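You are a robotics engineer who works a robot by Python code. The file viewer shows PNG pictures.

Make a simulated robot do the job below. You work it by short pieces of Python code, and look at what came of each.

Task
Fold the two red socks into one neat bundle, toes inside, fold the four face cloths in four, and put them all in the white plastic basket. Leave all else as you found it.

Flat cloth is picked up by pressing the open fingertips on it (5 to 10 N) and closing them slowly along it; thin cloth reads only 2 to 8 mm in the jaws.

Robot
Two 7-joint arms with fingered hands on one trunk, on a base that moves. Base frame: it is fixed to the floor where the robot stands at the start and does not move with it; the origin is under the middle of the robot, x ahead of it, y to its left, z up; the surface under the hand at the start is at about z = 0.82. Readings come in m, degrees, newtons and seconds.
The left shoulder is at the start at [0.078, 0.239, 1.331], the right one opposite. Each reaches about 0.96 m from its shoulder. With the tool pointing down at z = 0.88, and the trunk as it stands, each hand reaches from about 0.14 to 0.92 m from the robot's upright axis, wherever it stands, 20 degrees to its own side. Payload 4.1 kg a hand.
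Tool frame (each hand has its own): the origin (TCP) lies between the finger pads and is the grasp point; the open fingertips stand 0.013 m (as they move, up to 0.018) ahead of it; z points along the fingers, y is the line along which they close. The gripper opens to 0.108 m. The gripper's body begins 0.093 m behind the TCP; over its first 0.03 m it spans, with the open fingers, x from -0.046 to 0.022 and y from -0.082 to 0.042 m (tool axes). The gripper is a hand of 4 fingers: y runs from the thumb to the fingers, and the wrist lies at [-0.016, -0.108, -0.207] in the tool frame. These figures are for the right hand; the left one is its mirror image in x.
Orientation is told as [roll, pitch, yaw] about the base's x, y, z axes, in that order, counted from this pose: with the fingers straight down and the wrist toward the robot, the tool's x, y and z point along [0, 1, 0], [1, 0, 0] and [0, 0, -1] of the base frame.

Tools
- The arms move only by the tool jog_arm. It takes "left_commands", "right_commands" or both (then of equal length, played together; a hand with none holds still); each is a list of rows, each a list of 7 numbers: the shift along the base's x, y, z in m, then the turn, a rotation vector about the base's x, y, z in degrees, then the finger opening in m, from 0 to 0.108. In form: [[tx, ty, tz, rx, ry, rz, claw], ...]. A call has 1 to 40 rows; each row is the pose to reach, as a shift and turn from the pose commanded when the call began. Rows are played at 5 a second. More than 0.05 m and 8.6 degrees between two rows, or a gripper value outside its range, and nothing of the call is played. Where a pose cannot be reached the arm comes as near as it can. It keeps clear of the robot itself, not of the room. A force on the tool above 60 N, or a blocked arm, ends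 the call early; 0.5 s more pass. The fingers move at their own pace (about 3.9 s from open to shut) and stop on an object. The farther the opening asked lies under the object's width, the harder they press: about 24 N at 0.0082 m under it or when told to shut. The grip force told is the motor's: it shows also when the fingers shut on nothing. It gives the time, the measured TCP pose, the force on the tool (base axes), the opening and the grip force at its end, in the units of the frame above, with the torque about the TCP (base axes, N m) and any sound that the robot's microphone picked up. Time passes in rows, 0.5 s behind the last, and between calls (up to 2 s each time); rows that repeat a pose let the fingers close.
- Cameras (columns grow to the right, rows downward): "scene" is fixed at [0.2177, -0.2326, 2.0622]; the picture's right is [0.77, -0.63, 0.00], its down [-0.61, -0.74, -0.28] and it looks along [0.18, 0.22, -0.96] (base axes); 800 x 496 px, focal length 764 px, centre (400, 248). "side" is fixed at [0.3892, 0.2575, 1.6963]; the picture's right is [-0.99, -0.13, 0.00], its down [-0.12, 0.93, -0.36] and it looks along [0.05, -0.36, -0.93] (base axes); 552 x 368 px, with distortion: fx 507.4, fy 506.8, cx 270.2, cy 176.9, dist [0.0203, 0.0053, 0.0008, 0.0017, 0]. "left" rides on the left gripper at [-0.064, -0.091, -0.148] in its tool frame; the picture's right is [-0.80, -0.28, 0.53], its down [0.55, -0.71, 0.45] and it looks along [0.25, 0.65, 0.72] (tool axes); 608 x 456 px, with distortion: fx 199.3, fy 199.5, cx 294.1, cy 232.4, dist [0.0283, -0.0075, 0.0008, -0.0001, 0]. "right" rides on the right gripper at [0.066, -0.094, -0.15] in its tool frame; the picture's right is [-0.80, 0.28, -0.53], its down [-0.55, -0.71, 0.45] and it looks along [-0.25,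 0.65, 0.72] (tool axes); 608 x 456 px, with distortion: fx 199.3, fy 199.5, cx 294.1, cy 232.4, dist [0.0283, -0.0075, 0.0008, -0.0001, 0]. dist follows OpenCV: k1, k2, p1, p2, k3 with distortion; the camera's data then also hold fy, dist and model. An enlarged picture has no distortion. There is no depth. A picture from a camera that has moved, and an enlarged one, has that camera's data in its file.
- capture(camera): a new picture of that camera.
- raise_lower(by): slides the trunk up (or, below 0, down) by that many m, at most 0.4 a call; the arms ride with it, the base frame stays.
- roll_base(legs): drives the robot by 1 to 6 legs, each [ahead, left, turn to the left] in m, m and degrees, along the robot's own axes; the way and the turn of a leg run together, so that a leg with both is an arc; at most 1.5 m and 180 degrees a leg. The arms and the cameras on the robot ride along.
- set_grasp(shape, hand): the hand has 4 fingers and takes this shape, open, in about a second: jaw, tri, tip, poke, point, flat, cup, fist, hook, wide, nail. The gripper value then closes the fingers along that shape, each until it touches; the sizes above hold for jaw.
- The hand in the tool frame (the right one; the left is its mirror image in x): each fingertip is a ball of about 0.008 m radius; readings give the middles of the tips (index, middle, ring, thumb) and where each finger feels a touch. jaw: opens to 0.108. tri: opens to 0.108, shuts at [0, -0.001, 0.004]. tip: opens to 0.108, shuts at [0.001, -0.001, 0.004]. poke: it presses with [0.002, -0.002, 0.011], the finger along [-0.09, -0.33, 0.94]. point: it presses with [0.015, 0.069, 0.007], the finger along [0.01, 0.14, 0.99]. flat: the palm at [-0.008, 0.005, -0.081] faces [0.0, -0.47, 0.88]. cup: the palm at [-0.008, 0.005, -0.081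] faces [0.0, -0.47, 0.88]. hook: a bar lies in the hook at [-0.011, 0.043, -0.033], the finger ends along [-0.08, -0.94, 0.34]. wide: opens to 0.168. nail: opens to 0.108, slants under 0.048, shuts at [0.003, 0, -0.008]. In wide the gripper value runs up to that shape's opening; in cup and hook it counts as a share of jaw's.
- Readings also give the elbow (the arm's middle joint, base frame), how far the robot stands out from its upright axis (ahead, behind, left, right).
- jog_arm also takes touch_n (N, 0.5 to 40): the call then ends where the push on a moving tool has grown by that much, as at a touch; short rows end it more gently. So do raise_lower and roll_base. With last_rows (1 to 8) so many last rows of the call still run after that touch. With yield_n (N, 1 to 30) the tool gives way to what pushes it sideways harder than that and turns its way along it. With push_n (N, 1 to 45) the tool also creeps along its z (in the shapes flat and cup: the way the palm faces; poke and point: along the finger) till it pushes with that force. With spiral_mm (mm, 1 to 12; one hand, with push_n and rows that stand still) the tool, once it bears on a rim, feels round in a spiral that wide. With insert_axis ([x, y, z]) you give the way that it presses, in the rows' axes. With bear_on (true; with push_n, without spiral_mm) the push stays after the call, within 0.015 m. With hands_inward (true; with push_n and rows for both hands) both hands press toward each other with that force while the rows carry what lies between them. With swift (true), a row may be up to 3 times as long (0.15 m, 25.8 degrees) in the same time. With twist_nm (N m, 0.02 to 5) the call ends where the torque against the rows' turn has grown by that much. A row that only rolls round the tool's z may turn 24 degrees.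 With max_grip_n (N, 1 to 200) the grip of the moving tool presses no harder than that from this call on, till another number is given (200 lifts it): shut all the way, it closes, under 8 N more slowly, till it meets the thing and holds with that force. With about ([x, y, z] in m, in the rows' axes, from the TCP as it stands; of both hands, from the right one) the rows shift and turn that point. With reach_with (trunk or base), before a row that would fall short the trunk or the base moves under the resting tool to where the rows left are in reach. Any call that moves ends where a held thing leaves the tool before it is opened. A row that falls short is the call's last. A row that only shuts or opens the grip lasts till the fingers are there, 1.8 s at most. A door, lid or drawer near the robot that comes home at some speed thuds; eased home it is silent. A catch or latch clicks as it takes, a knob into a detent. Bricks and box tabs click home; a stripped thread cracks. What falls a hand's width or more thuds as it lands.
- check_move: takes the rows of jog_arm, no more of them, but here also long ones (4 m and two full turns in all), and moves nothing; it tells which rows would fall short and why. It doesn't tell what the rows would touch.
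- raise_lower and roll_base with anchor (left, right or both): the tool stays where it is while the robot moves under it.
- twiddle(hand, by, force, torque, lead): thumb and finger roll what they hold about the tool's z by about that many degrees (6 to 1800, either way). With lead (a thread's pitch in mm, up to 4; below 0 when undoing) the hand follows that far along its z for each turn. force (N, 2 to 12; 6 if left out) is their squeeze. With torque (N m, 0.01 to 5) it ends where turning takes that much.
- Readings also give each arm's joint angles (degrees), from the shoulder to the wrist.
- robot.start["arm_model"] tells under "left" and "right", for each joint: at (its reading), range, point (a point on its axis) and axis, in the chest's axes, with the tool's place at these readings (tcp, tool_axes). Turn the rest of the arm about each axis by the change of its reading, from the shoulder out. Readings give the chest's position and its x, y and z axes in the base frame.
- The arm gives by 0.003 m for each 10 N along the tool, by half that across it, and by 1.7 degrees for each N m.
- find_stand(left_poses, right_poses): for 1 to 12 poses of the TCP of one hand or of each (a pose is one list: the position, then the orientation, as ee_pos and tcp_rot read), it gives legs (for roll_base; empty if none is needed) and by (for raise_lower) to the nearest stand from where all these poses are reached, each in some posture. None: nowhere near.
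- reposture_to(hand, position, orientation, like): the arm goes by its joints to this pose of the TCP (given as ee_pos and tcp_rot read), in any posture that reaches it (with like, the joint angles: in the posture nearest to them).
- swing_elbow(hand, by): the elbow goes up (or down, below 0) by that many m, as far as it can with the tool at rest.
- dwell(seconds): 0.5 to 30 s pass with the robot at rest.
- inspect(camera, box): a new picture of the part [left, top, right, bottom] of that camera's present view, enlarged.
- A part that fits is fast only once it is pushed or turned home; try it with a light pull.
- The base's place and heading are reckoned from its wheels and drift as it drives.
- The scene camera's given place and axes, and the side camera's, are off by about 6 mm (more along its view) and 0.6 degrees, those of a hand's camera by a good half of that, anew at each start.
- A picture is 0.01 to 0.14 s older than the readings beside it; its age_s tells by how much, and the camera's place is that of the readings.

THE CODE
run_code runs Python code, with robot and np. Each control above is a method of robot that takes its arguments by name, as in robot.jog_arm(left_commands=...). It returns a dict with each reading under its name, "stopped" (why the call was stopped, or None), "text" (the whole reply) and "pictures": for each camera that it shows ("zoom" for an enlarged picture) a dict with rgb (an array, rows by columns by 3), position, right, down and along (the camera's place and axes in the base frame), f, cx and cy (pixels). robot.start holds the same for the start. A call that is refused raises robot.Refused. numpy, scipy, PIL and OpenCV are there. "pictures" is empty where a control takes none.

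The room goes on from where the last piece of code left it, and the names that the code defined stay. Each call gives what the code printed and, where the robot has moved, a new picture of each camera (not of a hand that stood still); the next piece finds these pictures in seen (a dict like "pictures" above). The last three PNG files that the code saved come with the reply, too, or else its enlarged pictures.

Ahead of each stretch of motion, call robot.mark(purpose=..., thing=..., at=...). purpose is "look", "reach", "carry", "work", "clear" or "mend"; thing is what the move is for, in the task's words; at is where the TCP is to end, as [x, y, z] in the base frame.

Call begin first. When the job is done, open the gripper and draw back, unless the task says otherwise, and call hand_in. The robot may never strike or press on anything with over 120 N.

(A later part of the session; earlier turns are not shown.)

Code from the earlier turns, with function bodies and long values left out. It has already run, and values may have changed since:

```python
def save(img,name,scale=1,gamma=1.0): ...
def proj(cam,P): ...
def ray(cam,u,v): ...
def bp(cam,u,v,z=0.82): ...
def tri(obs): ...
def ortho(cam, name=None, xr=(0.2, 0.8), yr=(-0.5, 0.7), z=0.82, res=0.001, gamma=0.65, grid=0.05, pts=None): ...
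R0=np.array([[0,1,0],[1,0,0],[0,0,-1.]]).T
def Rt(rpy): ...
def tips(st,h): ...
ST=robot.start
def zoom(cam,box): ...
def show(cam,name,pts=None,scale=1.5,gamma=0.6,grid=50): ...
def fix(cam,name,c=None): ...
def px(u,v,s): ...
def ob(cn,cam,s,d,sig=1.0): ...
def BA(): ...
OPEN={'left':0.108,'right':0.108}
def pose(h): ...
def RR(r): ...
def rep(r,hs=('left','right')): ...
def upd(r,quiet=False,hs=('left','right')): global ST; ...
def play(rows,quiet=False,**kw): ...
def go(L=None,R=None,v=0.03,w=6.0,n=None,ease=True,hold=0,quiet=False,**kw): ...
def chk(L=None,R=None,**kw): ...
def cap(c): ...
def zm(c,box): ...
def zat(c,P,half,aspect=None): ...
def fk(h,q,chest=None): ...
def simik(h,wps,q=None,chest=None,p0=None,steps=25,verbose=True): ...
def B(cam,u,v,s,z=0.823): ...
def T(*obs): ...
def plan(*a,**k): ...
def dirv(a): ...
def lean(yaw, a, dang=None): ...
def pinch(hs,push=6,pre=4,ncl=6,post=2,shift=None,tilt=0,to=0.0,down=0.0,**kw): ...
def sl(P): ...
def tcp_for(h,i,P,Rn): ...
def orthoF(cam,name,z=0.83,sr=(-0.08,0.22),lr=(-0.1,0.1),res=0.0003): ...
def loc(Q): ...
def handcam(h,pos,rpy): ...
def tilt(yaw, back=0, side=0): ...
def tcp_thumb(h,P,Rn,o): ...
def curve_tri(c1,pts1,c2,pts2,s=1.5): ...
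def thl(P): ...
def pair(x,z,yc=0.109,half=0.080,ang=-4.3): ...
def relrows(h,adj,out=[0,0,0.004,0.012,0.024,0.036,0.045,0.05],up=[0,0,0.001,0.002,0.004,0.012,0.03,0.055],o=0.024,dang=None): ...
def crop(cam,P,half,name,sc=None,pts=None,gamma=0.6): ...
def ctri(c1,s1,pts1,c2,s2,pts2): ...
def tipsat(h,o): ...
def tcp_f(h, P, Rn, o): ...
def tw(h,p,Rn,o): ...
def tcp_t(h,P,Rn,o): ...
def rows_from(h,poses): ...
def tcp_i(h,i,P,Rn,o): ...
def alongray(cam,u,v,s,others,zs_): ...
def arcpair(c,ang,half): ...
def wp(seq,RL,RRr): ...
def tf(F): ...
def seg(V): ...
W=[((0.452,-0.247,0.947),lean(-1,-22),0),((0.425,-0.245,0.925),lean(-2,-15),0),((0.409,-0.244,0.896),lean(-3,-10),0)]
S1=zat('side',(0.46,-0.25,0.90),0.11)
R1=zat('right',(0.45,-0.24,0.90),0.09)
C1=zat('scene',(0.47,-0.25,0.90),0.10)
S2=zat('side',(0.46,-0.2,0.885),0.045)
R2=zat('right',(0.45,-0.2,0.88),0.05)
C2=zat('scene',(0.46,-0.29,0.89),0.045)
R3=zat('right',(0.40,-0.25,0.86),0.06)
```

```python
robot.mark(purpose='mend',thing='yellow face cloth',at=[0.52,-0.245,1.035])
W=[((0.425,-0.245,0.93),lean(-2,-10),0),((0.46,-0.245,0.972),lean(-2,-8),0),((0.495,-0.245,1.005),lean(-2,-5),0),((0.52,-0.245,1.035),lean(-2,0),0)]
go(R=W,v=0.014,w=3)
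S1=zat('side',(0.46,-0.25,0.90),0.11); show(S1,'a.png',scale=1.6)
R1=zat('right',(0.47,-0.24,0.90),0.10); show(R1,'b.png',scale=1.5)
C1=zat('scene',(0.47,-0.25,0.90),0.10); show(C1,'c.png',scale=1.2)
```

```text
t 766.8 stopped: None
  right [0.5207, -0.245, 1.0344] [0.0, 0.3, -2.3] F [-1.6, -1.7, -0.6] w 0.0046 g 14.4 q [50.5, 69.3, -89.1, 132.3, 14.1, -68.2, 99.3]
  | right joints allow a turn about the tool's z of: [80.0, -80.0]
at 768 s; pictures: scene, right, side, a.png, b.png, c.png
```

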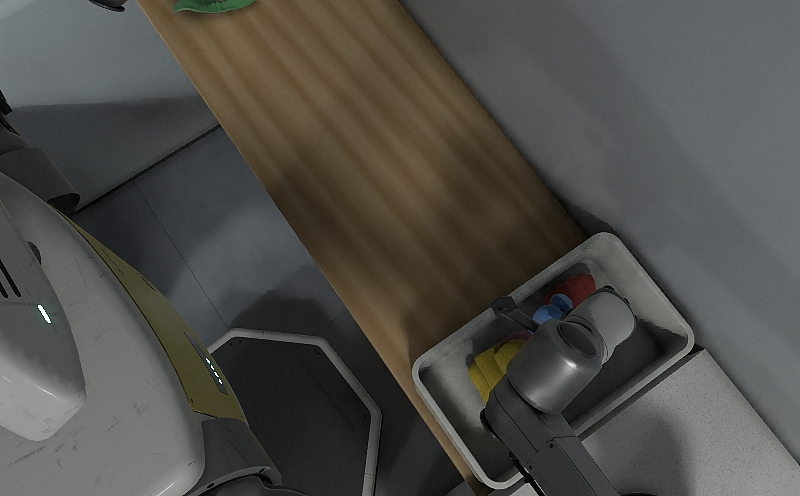

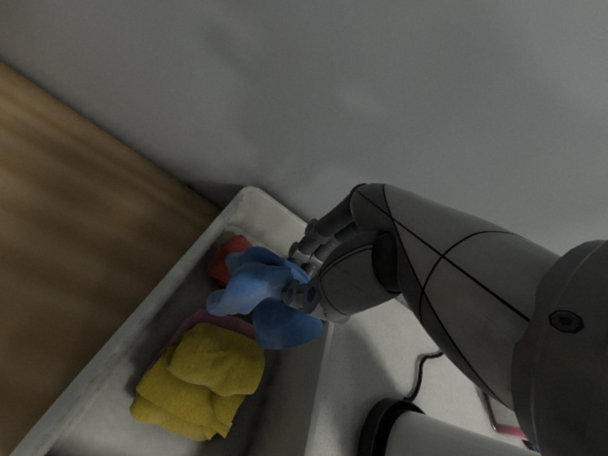

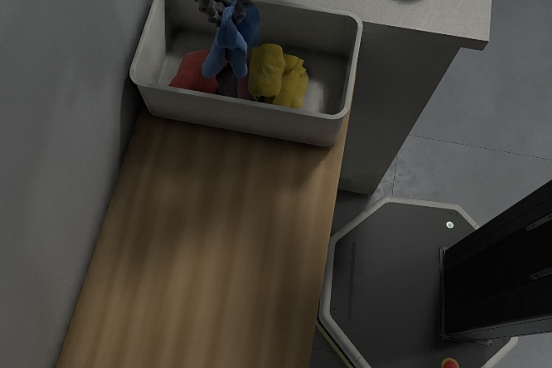

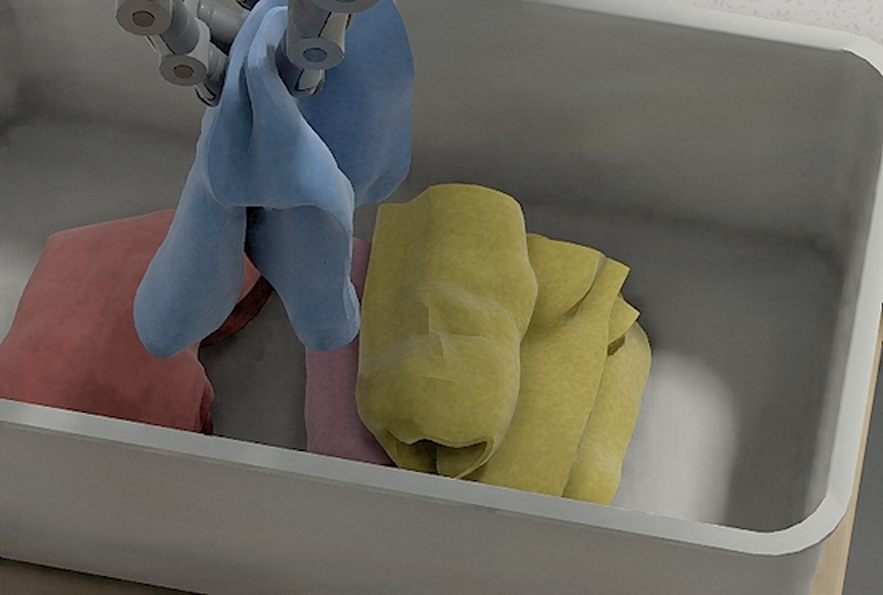

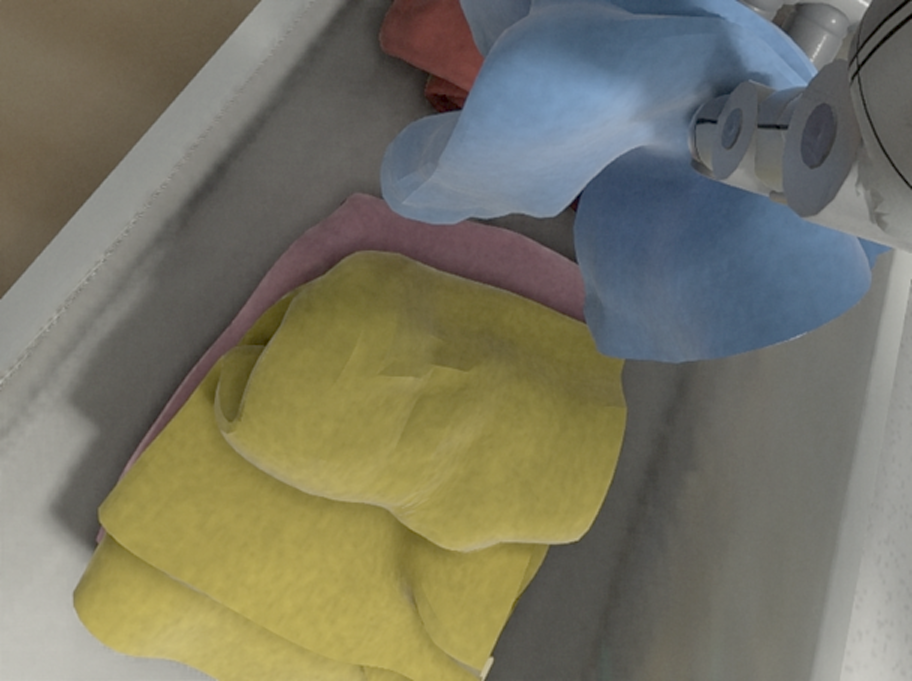

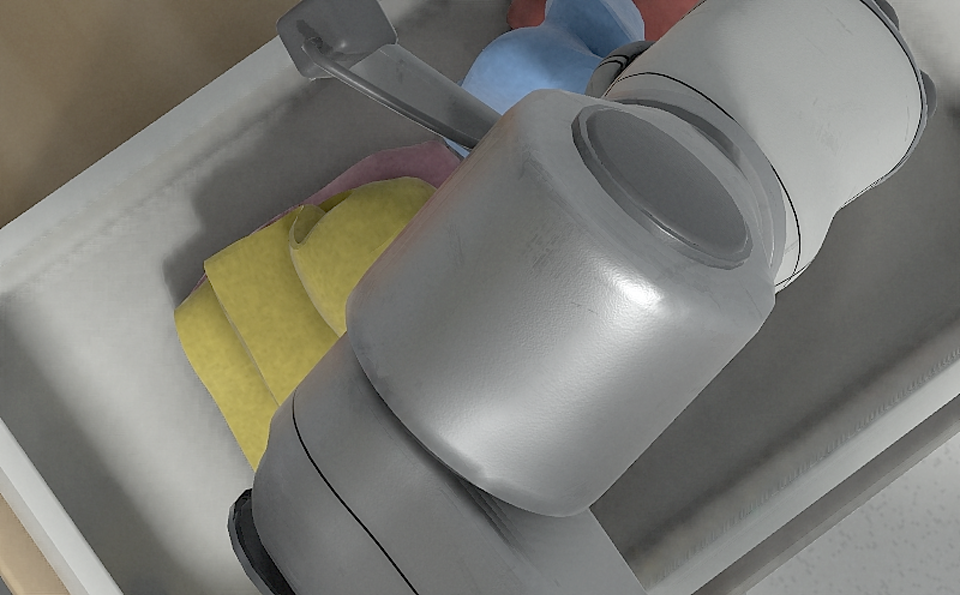

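```python
print('nose +y',T((S1,492,440,1.6),(R1,222,432,1.5),(C1,293,243,1.2)))
print('nose mid',T((S1,520,340,1.6),(R1,388,505,1.5)))
print('nose -y',T((S1,522,205,1.6),(R1,585,540,1.5)))
print('top',T((S1,440,355,1.6),(R1,385,372,1.5)))
print('far -y',T((S1,378,205,1.6),(R1,622,365,1.5)))
print('upper end -y',T((S1,630,268,1.6),(R1,490,672,1.5)))
Rw=[((0.55,-0.26,1.08),lean(-2,0),0),((0.575,-0.27,1.15),lean(-2,0),0),((0.575,-0.27,1.15),lean(-2,0),0)]
Lw=[((0.46,0.15,1.04),lean(-5,0),0.06),((0.455,-0.15,1.02),lean(-6,0),0.08),((0.455,-0.24,0.965),lean(-5,-3),0.08)]
q=simik('left',[(w[0],w[1]) for w in Lw]+[((0.455,-0.245,0.888),lean(-5,-4)),((0.52,-0.245,0.888),lean(-5,-4))])
simik('right',[(w[0],w[1]) for w in Rw])
chk(L=Lw,R=Rw,v=0.035)
```

```text
nose +y (array([ 0.4347, -0.1962,  0.8916]), np.float64(2.7))
nose mid (array([ 0.4311, -0.2465,  0.8808]), np.float64(4.0))
nose -y (array([ 0.4379, -0.3077,  0.879 ]), np.float64(4.5))
top (array([ 0.4584, -0.2262,  0.8975]), np.float64(1.9))
far -y (array([ 0.4901, -0.3055,  0.8711]), np.float64(5.5))
upper end -y (array([ 0.3968, -0.3113,  0.8353]), np.float64(15.7))
left [0.46 0.15 1.04] err 0.000 q [ 25.  46. -62. 139.   7. -91.  74.] elbow [0.24  0.485 1.17 ] wrist [0.354 0.176 1.247]
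left [ 0.455 -0.15   1.02 ] err 0.000 q [  40.    3.  -76.  106.    2. -104.   82.] elbow [0.324 0.199 1.124] wrist [ 0.349 -0.123  1.227]
left [ 0.455 -0.24   0.965] err 0.000 q [ 42.  -9. -82.  83.  -1. -93.  89.] elbow [0.307 0.121 1.131] wrist [ 0.338 -0.213  1.166]
left [ 0.455 -0.245  0.888] err 0.000 q [ 39. -11. -88.  71.  -4. -82.  95.] elbow [0.288 0.114 1.12 ] wrist [ 0.334 -0.218  1.087]
left [ 0.52  -0.245  0.888] err 0.000 q [ 44. -12. -84.  62.   0. -75.  92.] elbow [0.31  0.103 1.142] wrist [ 0.399 -0.218  1.087]
right [ 0.55 -0.26  1.08] err 0.000 q [ 56.  73. -87. 132.  23. -65.  95.] elbow [ 0.289 -0.56   1.387] wrist [ 0.441 -0.272  1.287]
right [ 0.575 -0.27   1.15 ] err 0.000 q [ 65.  77. -84. 133.  36. -65.  89.] elbow [ 0.288 -0.563  1.435] wrist [ 0.466 -0.282  1.357]
right [ 0.575 -0.27   1.15 ] err 0.000 q [ 65.  77. -84. 133.  36. -65.  89.] elbow [ 0.288 -0.563  1.435] wrist [ 0.466 -0.282  1.357]
24 rows
every row is in reach
left fingertips at the last pose, as now bent (base frame): [[0.474, -0.251, 0.963], [0.476, -0.232, 0.963], [0.477, -0.214, 0.966], [0.434, -0.237, 0.961]]
right fingertips at the last pose, as now bent (base frame): [[0.585, -0.261, 1.145], [0.584, -0.28, 1.145], [0.577, -0.298, 1.148], [0.56, -0.27, 1.145]]
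at 768 s; pictures: scene, side
```

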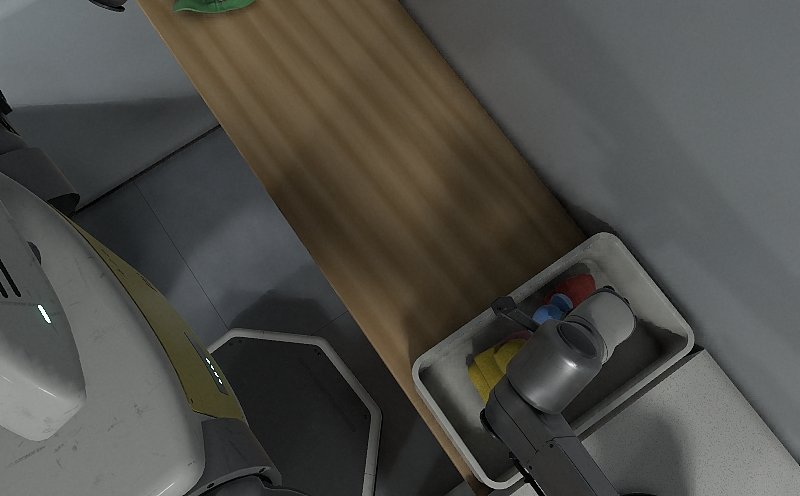

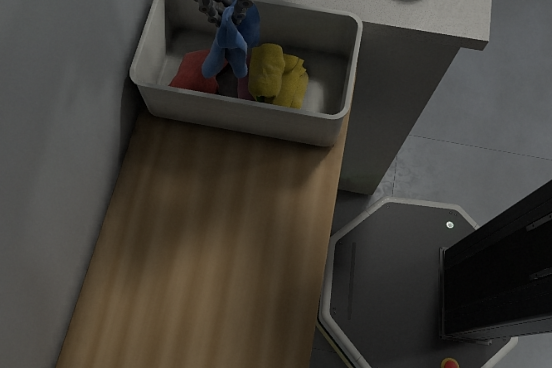

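```python
RnL=tilt(-5,-4,8); o=0.08
p1=tcp_t('left',(0.414,-0.247,0.875),RnL,o)
print(p1,(p1+tipsat('left',o)@(RnL.as_matrix()@R0).T).round(3).tolist())
Rw=[((0.555,-0.26,1.09),lean(-2,0),0),((0.575,-0.27,1.15),lean(-2,0),0),((0.575,-0.27,1.15),lean(-2,0),0),((0.575,-0.27,1.15),lean(-2,0),0)]
Lw=[((0.465,0.15,1.03),tilt(-5,0,8),0.06),((0.462,-0.15,1.015),tilt(-6,0,10),o),(p1+[0,0.005,0.085],RnL,o),(p1,RnL,o)]
robot.mark(purpose='mend',thing='yellow face cloth',at=p1.round(3).tolist())
go(L=Lw,R=Rw,v=0.035,w=5)
print(tips(ST,'left').round(3))
L1=zat('left',(0.45,-0.245,0.875),0.10); show(L1,'a.png',scale=1.5)
S1=zat('side',(0.46,-0.25,0.90),0.11); show(S1,'b.png',scale=1.6)
```

```text
[ 0.4623 -0.2528  0.8814] [[0.509, -0.266, 0.882], [0.511, -0.248, 0.88], [0.513, -0.231, 0.88], [0.414, -0.247, 0.875]]
t 774.0 stopped: None
  left [0.4618, -0.2526, 0.882] [-7.9, -4.0, -5.0] F [0.3, 0.0, 1.3] w 0.0773 g 0.1 q [49.1, -5.7, -98.4, 76.0, 4.6, -75.9, 112.3]
  right [0.5745, -0.2703, 1.1492] [0.0, 0.3, -1.9] F [-1.7, -2.5, 0.1] w 0.0035 g 13.8 q [64.8, 77.3, -83.7, 133.9, 35.8, -65.8, 89.6]
  | left joints allow a turn about the tool's z of: [140.0, -20.0]
  | right joints allow a turn about the tool's z of: [90.0, -50.0]
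[[ 0.507 -0.266  0.883]
 [ 0.51  -0.248  0.881]
 [ 0.513 -0.229  0.881]
 [ 0.414 -0.244  0.876]]
at 775 s; pictures: scene, right, left, side, a.png, b.png
```

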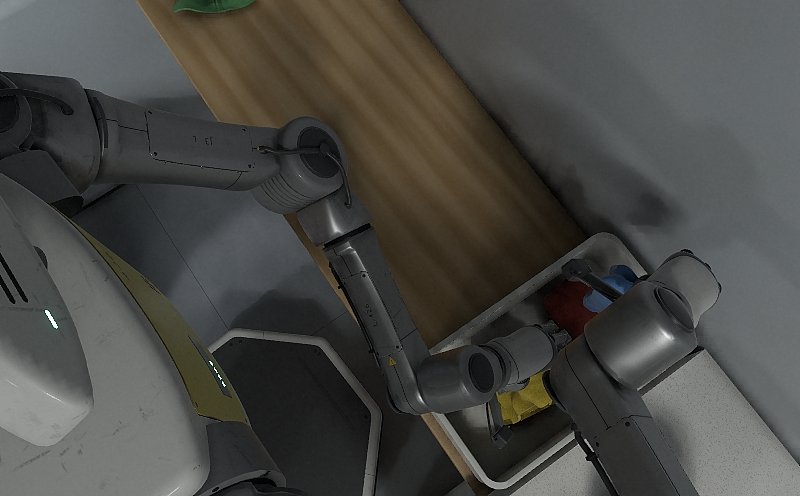

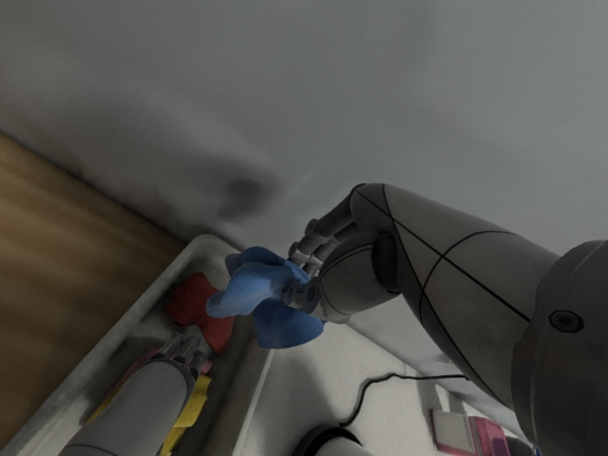

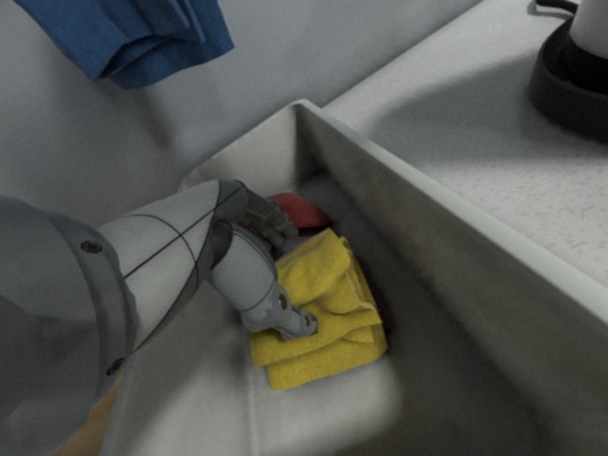

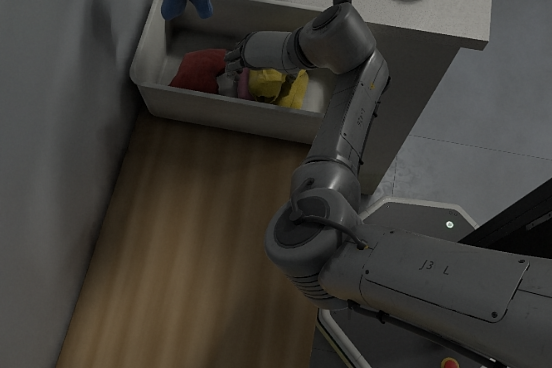

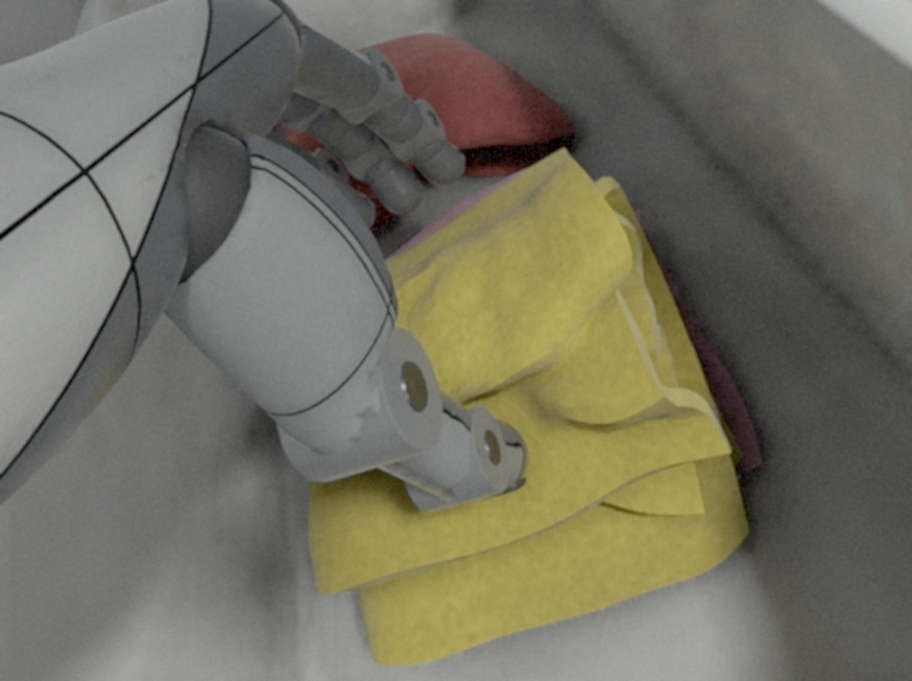

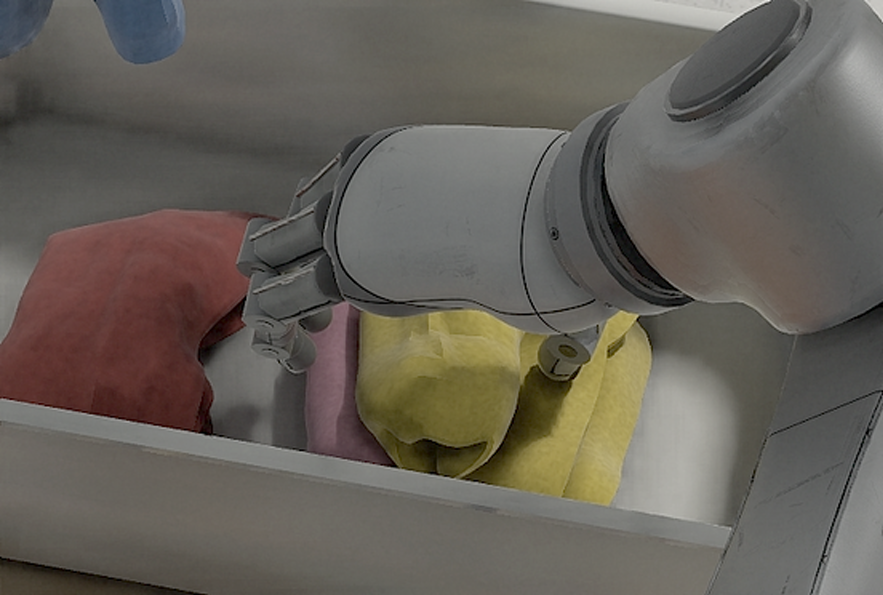

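```python
poses=[]
xs=np.linspace(0.414,0.489,11)[1:]
for x in xs:
    s=(x-0.414)/0.075; z=np.interp(x,[0.414,0.435,0.465,0.489],[0.875,0.876,0.883,0.883]); o=round(0.08-0.04*s,4) 
    Rn=tilt(-5,-4-5*s,8); poses.append((tcp_t('left',(x,-0.248-0.004*s,z),Rn,o),Rn,o))
print([(p+tipsat('left',o)@(R_.as_matrix()@R0).T).round(3)[1].tolist() for p,R_,o in poses[::3]])
play({'left':rows_from('left',poses)})
print(tips(ST,'left').round(3))
L1=zat('left',(0.46,-0.245,0.875),0.10); show(L1,'a.png',scale=1.5)
S1=zat('side',(0.46,-0.25,0.90),0.11); show(S1,'b.png',scale=1.6)
L2=zat('left',(0.58,-0.27,1.07),0.08); show(L2,'c.png',scale=1.5,gamma=0.45)
```

```text
[[0.515, -0.249, 0.881], [0.525, -0.249, 0.885], [0.536, -0.25, 0.89], [0.546, -0.25, 0.89]]
t 777.7 stopped: None
  left [0.5175, -0.2564, 0.8901] [-7.8, -9.0, -5.1] F [-0.5, 0.2, 1.3] w 0.0413 g 0.0 q [52.1, -6.3, -98.0, 69.2, 2.7, -70.8, 112.4]
  | left joints allow a turn about the tool's z of: [130.0, -20.0]
[[ 0.544 -0.267  0.891]
 [ 0.547 -0.25   0.889]
 [ 0.548 -0.231  0.889]
 [ 0.491 -0.252  0.883]]
at 778 s; pictures: scene, left, side, a.png, b.png, c.png
```

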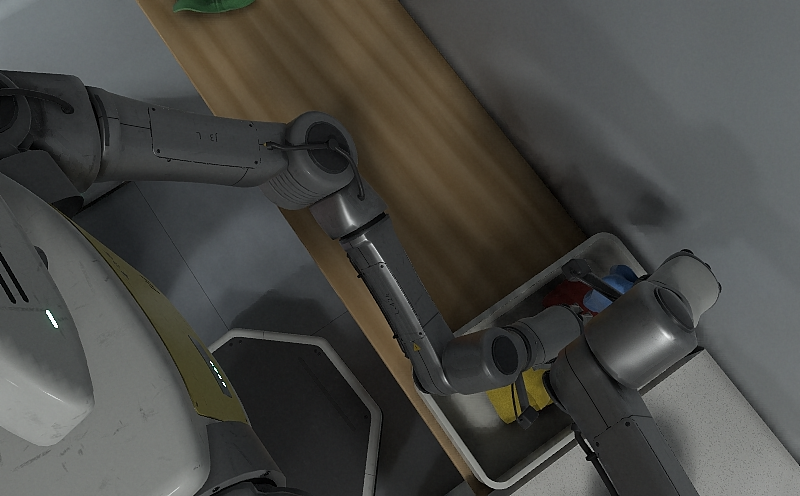

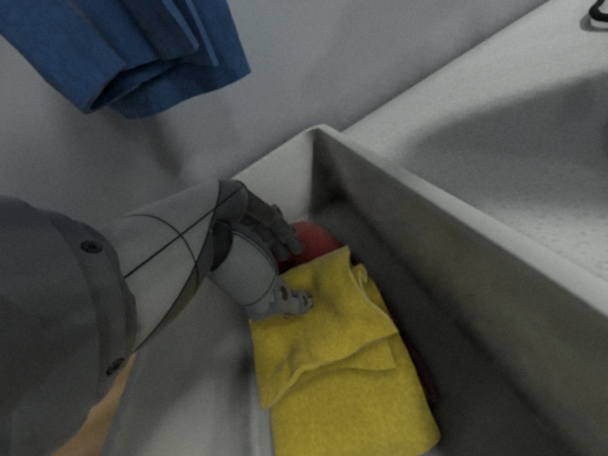

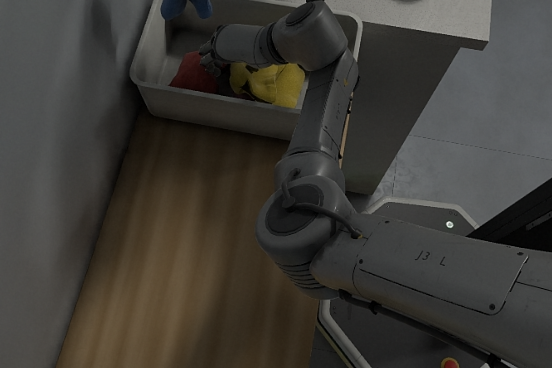

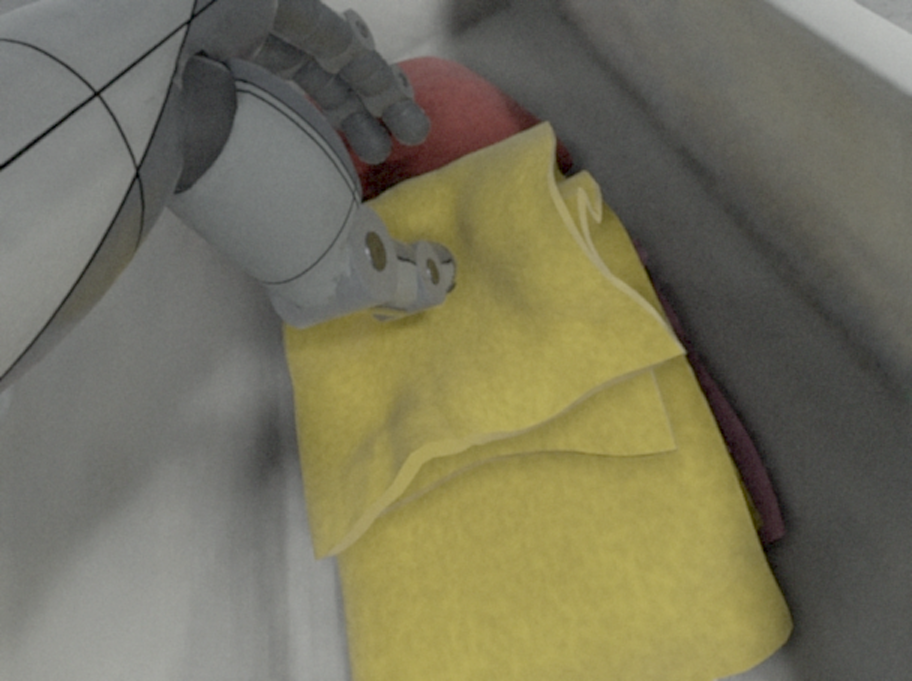

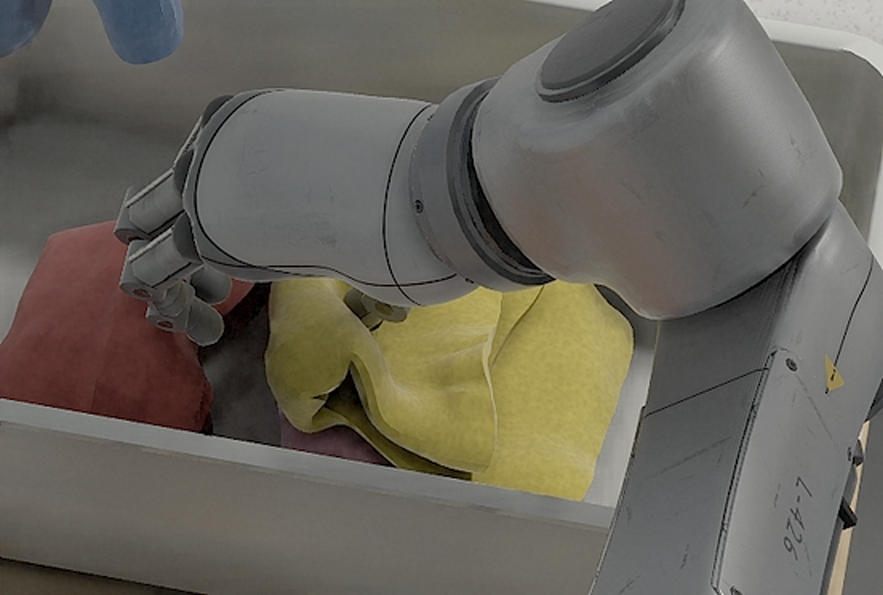

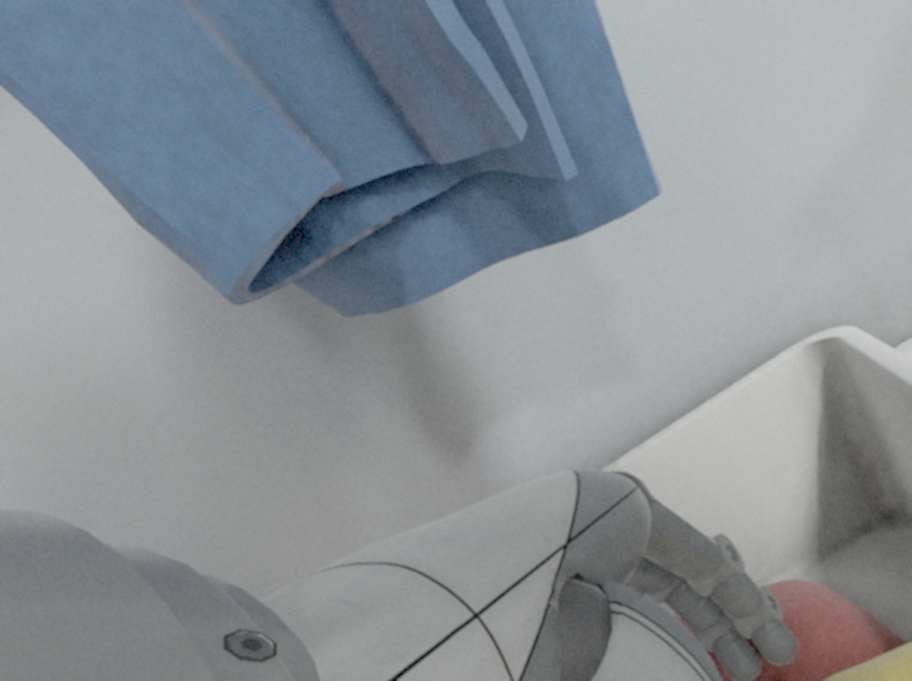

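```python
print('upper +y',T((S1,485,474,1.6),(L1,317,556,1.5)))
print('upper edge bump',T((S1,490,350,1.6),(L1,418,455,1.5)))
print('upper -y',[B(L1,685,352,1.5,z).round(3) for z in (0.865,0.875,0.885)])
print('inner -y',[B(L1,675,450,1.5,z).round(3) for z in (0.86,0.87)])
print('lower -y',[B(L1,792,628,1.5,z).round(3) for z in (0.83,0.84)])
print('fold -y',[B(L1,548,122,1.5,z).round(3) for z in (0.88,0.9)])
print('fold +y',[B(S1,268,370,1.6,z).round(3) for z in (0.87,0.885)], 'lower end',B(S1,600,450,1.6,0.85).round(3),B(S1,633,340,1.6,0.84).round(3))
print('pink fold',B(S1,280,440,1.6,0.85).round(3))
C1=zat('scene',(0.45,-0.28,0.87),0.07); show(C1,'a.png',scale=1.2)
```

```text
upper +y (array([ 0.4379, -0.1917,  0.875 ]), np.float64(5.6))
upper edge bump (array([ 0.4411, -0.234 ,  0.893 ]), np.float64(4.6))
upper -y [array([ 0.442, -0.304,  0.865]), array([ 0.439, -0.303,  0.875]), array([ 0.436, -0.302,  0.885])]
inner -y [array([ 0.426, -0.288,  0.86 ]), array([ 0.424, -0.288,  0.87 ])]
lower -y [array([ 0.392, -0.288,  0.83 ]), array([ 0.392, -0.289,  0.84 ])]
fold -y [array([ 0.52 , -0.311,  0.88 ]), array([ 0.504, -0.308,  0.9  ])]
fold +y [array([ 0.524, -0.228,  0.87 ]), array([ 0.522, -0.219,  0.885])] lower end [ 0.395 -0.221  0.85 ] [ 0.387 -0.278  0.84 ]
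pink fold [ 0.518 -0.209  0.85 ]
at 778 s; pictures: a.png
```

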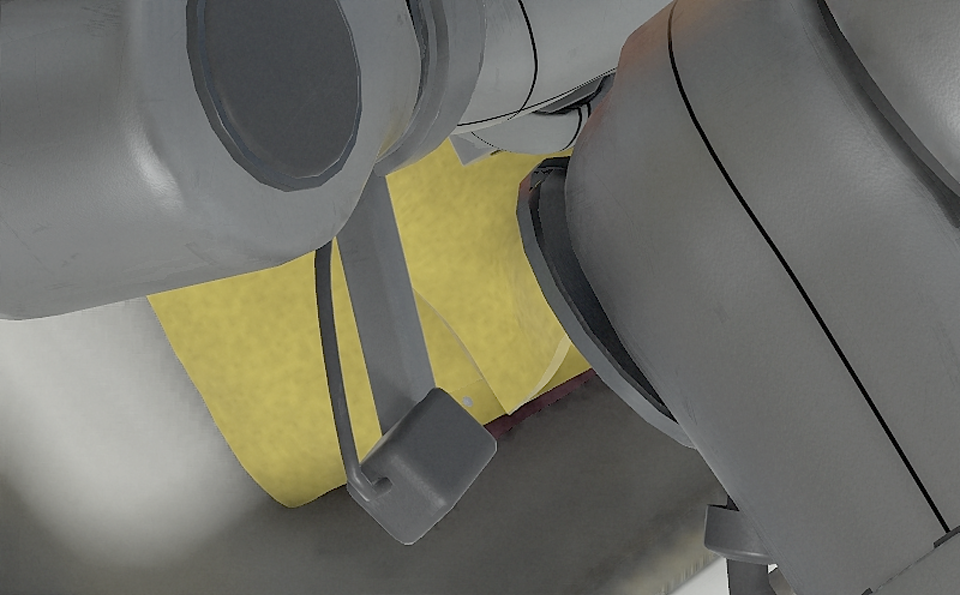

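```python
o=0.04
poses=[]
seq=[((0.546,-0.258,0.899),-8),((0.535,-0.258,0.912),-5),((0.51,-0.258,0.918),-1),((0.485,-0.258,0.916),3),((0.467,-0.258,0.907),5),((0.462,-0.258,0.894),6),((0.461,-0.258,0.884),6),((0.459,-0.258,0.879),6)]
for x in np.linspace(0.459,0.435,5)[1:]:
    seq.append(((x,-0.258,np.interp(x,[0.417,0.459],[0.867,0.879])),6))
for F,a in seq:
    Rn=tilt(-5,a,8); poses.append((tcp_f('left',F,Rn,o),Rn,o))
OPEN['left']=0.04
play({'left':rows_from('left',poses)})
print(tips(ST,'left').round(3))
L1=zat('left',(0.45,-0.245,0.87),0.09); show(L1,'a.png',scale=1.5)
S1=zat('side',(0.46,-0.25,0.90),0.11); show(S1,'b.png',scale=1.6)
```

```text
t 780.8 stopped: None
  left [0.4068, -0.2555, 0.8788] [-8.1, 6.1, -4.9] F [1.1, 0.1, 1.0] w 0.0406 g 0.1 q [51.7, -5.8, -100.3, 82.3, 16.4, -78.0, 115.0]
  | left joints allow a turn about the tool's z of: [140.0, -20.0]
[[ 0.433 -0.267  0.873]
 [ 0.435 -0.248  0.87 ]
 [ 0.437 -0.23   0.871]
 [ 0.378 -0.252  0.878]]
at 781 s; pictures: scene, left, side, a.png, b.png
```

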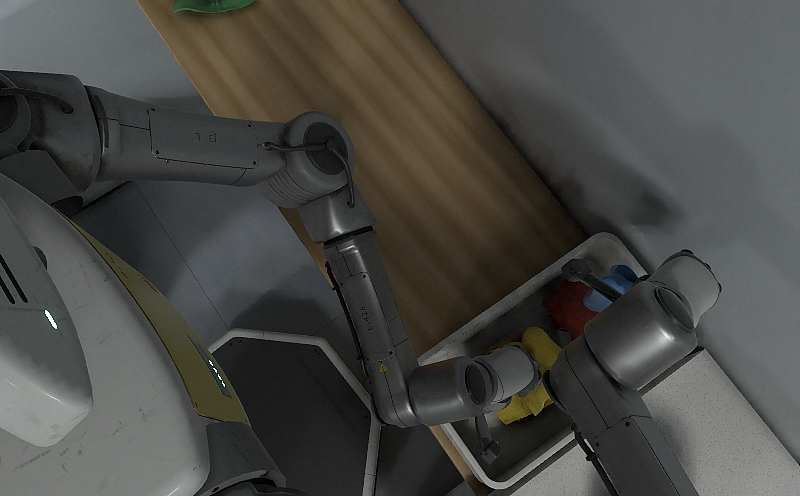

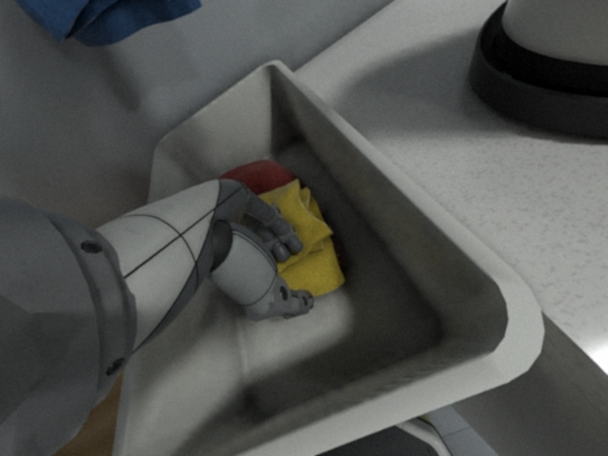

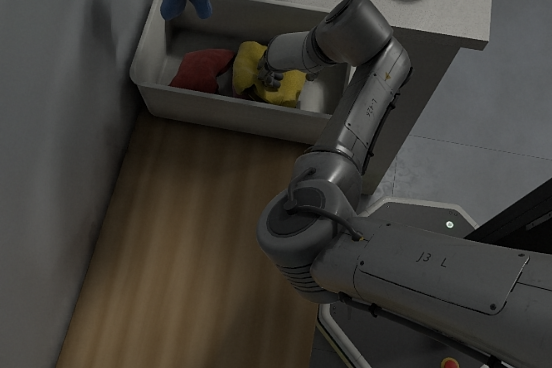

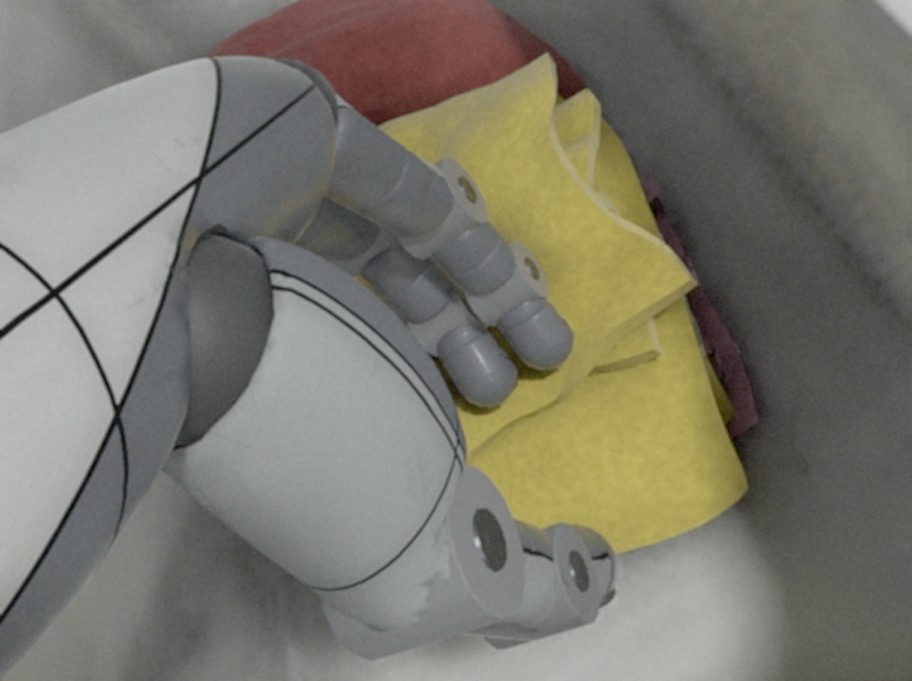

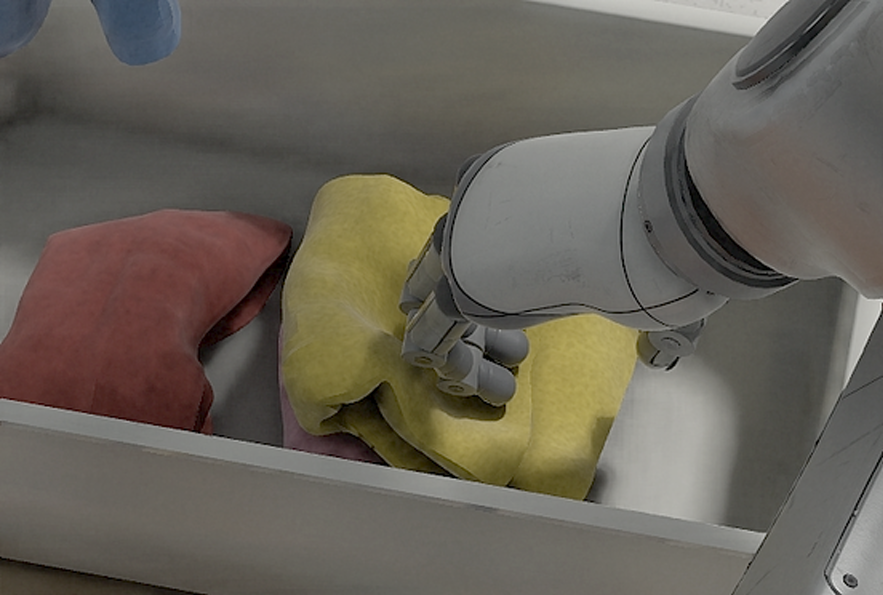

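```python
poses=[]
for x,z in ((0.434,0.868),(0.429,0.8655),(0.423,0.8635),(0.417,0.8615),(0.411,0.8595),(0.407,0.858)):
    Rn=tilt(-5,7,8); poses.append((tcp_f('left',(x,-0.258,z),Rn,0.03 if x<0.42 else 0.035),Rn,0.03 if x<0.42 else 0.035))
for p_,R_,o_ in poses[-1:]:
    M=R_.as_matrix()@R0; print([(p_+M@q).round(3).tolist() for q in ([-0.064,-0.091,-0.148],[0,-0.082,-0.093],[0,-0.055,-0.06])])
play({'left':rows_from('left',poses)})
print(tips(ST,'left').round(3))
L1=zat('left',(0.44,-0.245,0.87),0.09); show(L1,'a.png',scale=1.5)
S1=zat('side',(0.46,-0.25,0.90),0.11); show(S1,'b.png',scale=1.6)
C1=zat('scene',(0.46,-0.25,0.88),0.09); show(C1,'c.png',scale=1.2)
```

```text
[[0.31, -0.292, 1.03], [0.316, -0.237, 0.966], [0.338, -0.244, 0.93]]
t 782.5 stopped: None
  left [0.3849, -0.2562, 0.866] [-8.2, 6.5, -4.9] F [1.1, -0.4, 5.3] w 0.0308 g 0.0 q [49.4, -6.8, -101.7, 81.8, 14.8, -78.4, 116.0]
  | left joints allow a turn about the tool's z of: [140.0, -20.0]
[[ 0.406 -0.266  0.86 ]
 [ 0.408 -0.249  0.858]
 [ 0.41  -0.231  0.86 ]
 [ 0.361 -0.253  0.866]]
at 783 s; pictures: scene, left, side, a.png, b.png, c.png
```

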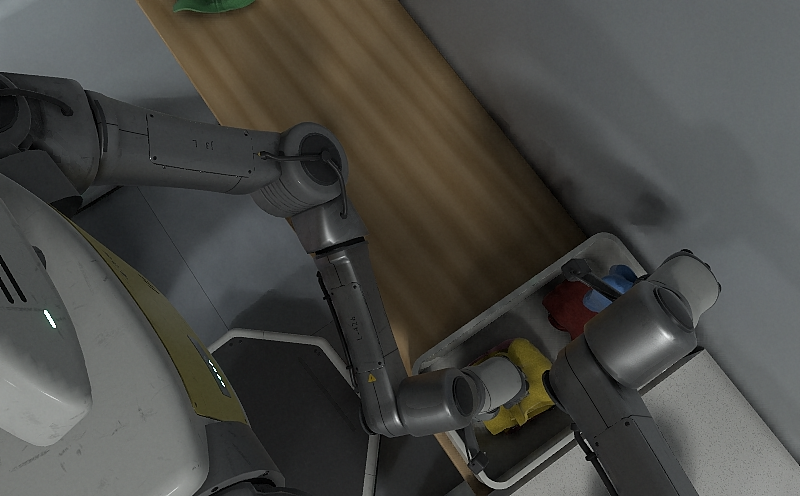

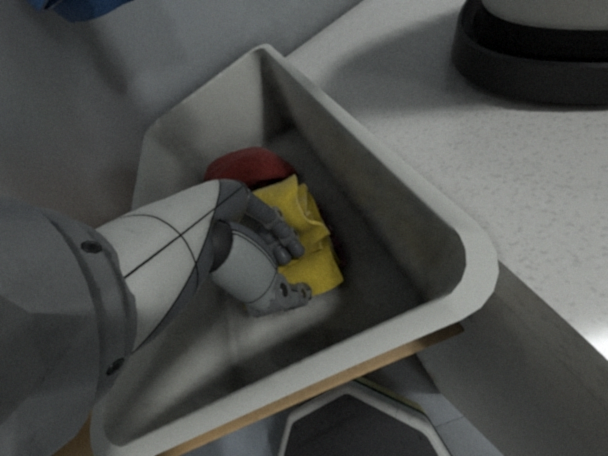

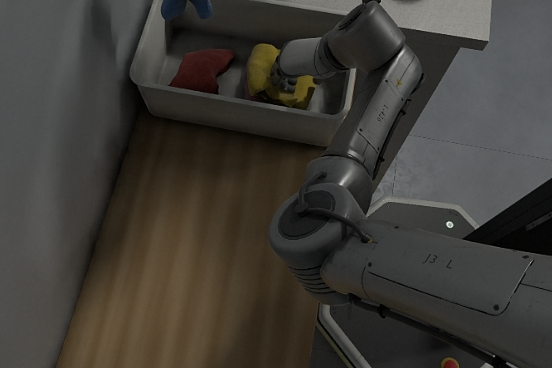

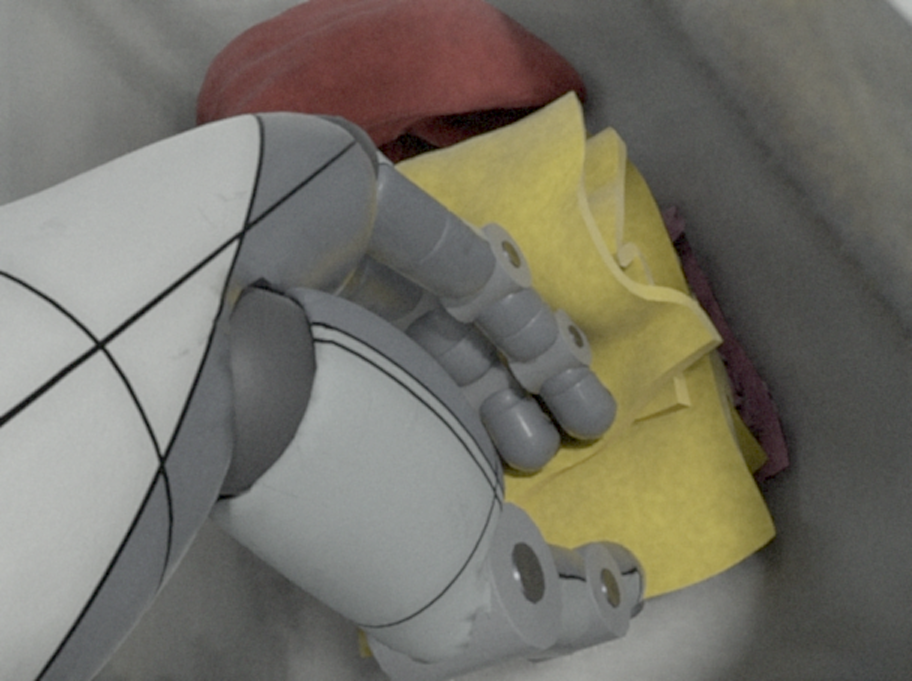

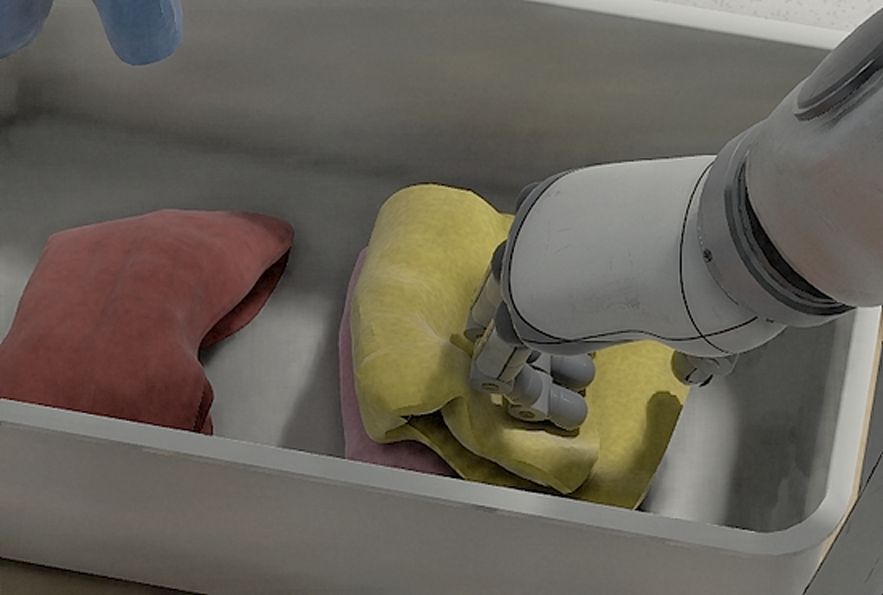

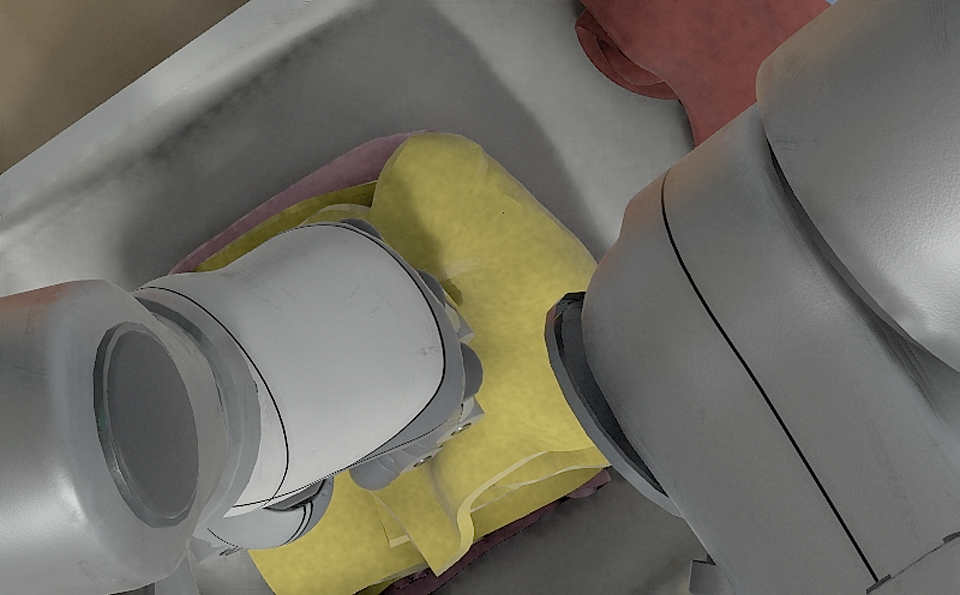

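```python
poses=[]; o=0.03
seq=[((0.409,0.868),8),((0.416,0.881),8),((0.428,0.888),7),((0.437,0.884),6),((0.438,0.877),6)]
for x in np.linspace(0.438,0.399,8)[1:]:
    seq.append(((x,np.interp(x,[0.399,0.411,0.438],[0.8655,0.869,0.8765])),6+7*(0.438-x)/0.039))
for (x,z),a in seq:
    Rn=tilt(-5,a,8); poses.append((tcp_f('left',(x,-0.259,z),Rn,o),Rn,o))
for p_,R_,o_ in poses[-1:]:
    M=R_.as_matrix()@R0; print([(p_+M@q).round(3).tolist() for q in ([-0.064,-0.091,-0.148],[0,-0.082,-0.093],[0,-0.055,-0.06])])
play({'left':rows_from('left',poses)})
print(tips(ST,'left').round(3))
L1=zat('left',(0.42,-0.25,0.87),0.08); show(L1,'a.png',scale=1.5)
S1=zat('side',(0.44,-0.25,0.89),0.10); show(S1,'b.png',scale=1.6)
C1=zat('scene',(0.43,-0.26,0.88),0.09); show(C1,'c.png',scale=1.2)
```

```text
[[0.32, -0.295, 1.046], [0.32, -0.239, 0.982], [0.338, -0.245, 0.945]]
t 785.4 stopped: None
  left [0.3777, -0.2569, 0.8745] [-7.6, 13.1, -5.1] F [1.9, -0.8, 4.2] w 0.0318 g 0.1 q [50.7, -6.4, -98.4, 83.5, 22.5, -78.6, 112.4]
  | left joints allow a turn about the tool's z of: [130.0, -20.0]
[[ 0.398 -0.267  0.866]
 [ 0.399 -0.249  0.865]
 [ 0.402 -0.232  0.866]
 [ 0.354 -0.255  0.877]]
at 786 s; pictures: scene, left, side, a.png, b.png, c.png
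```

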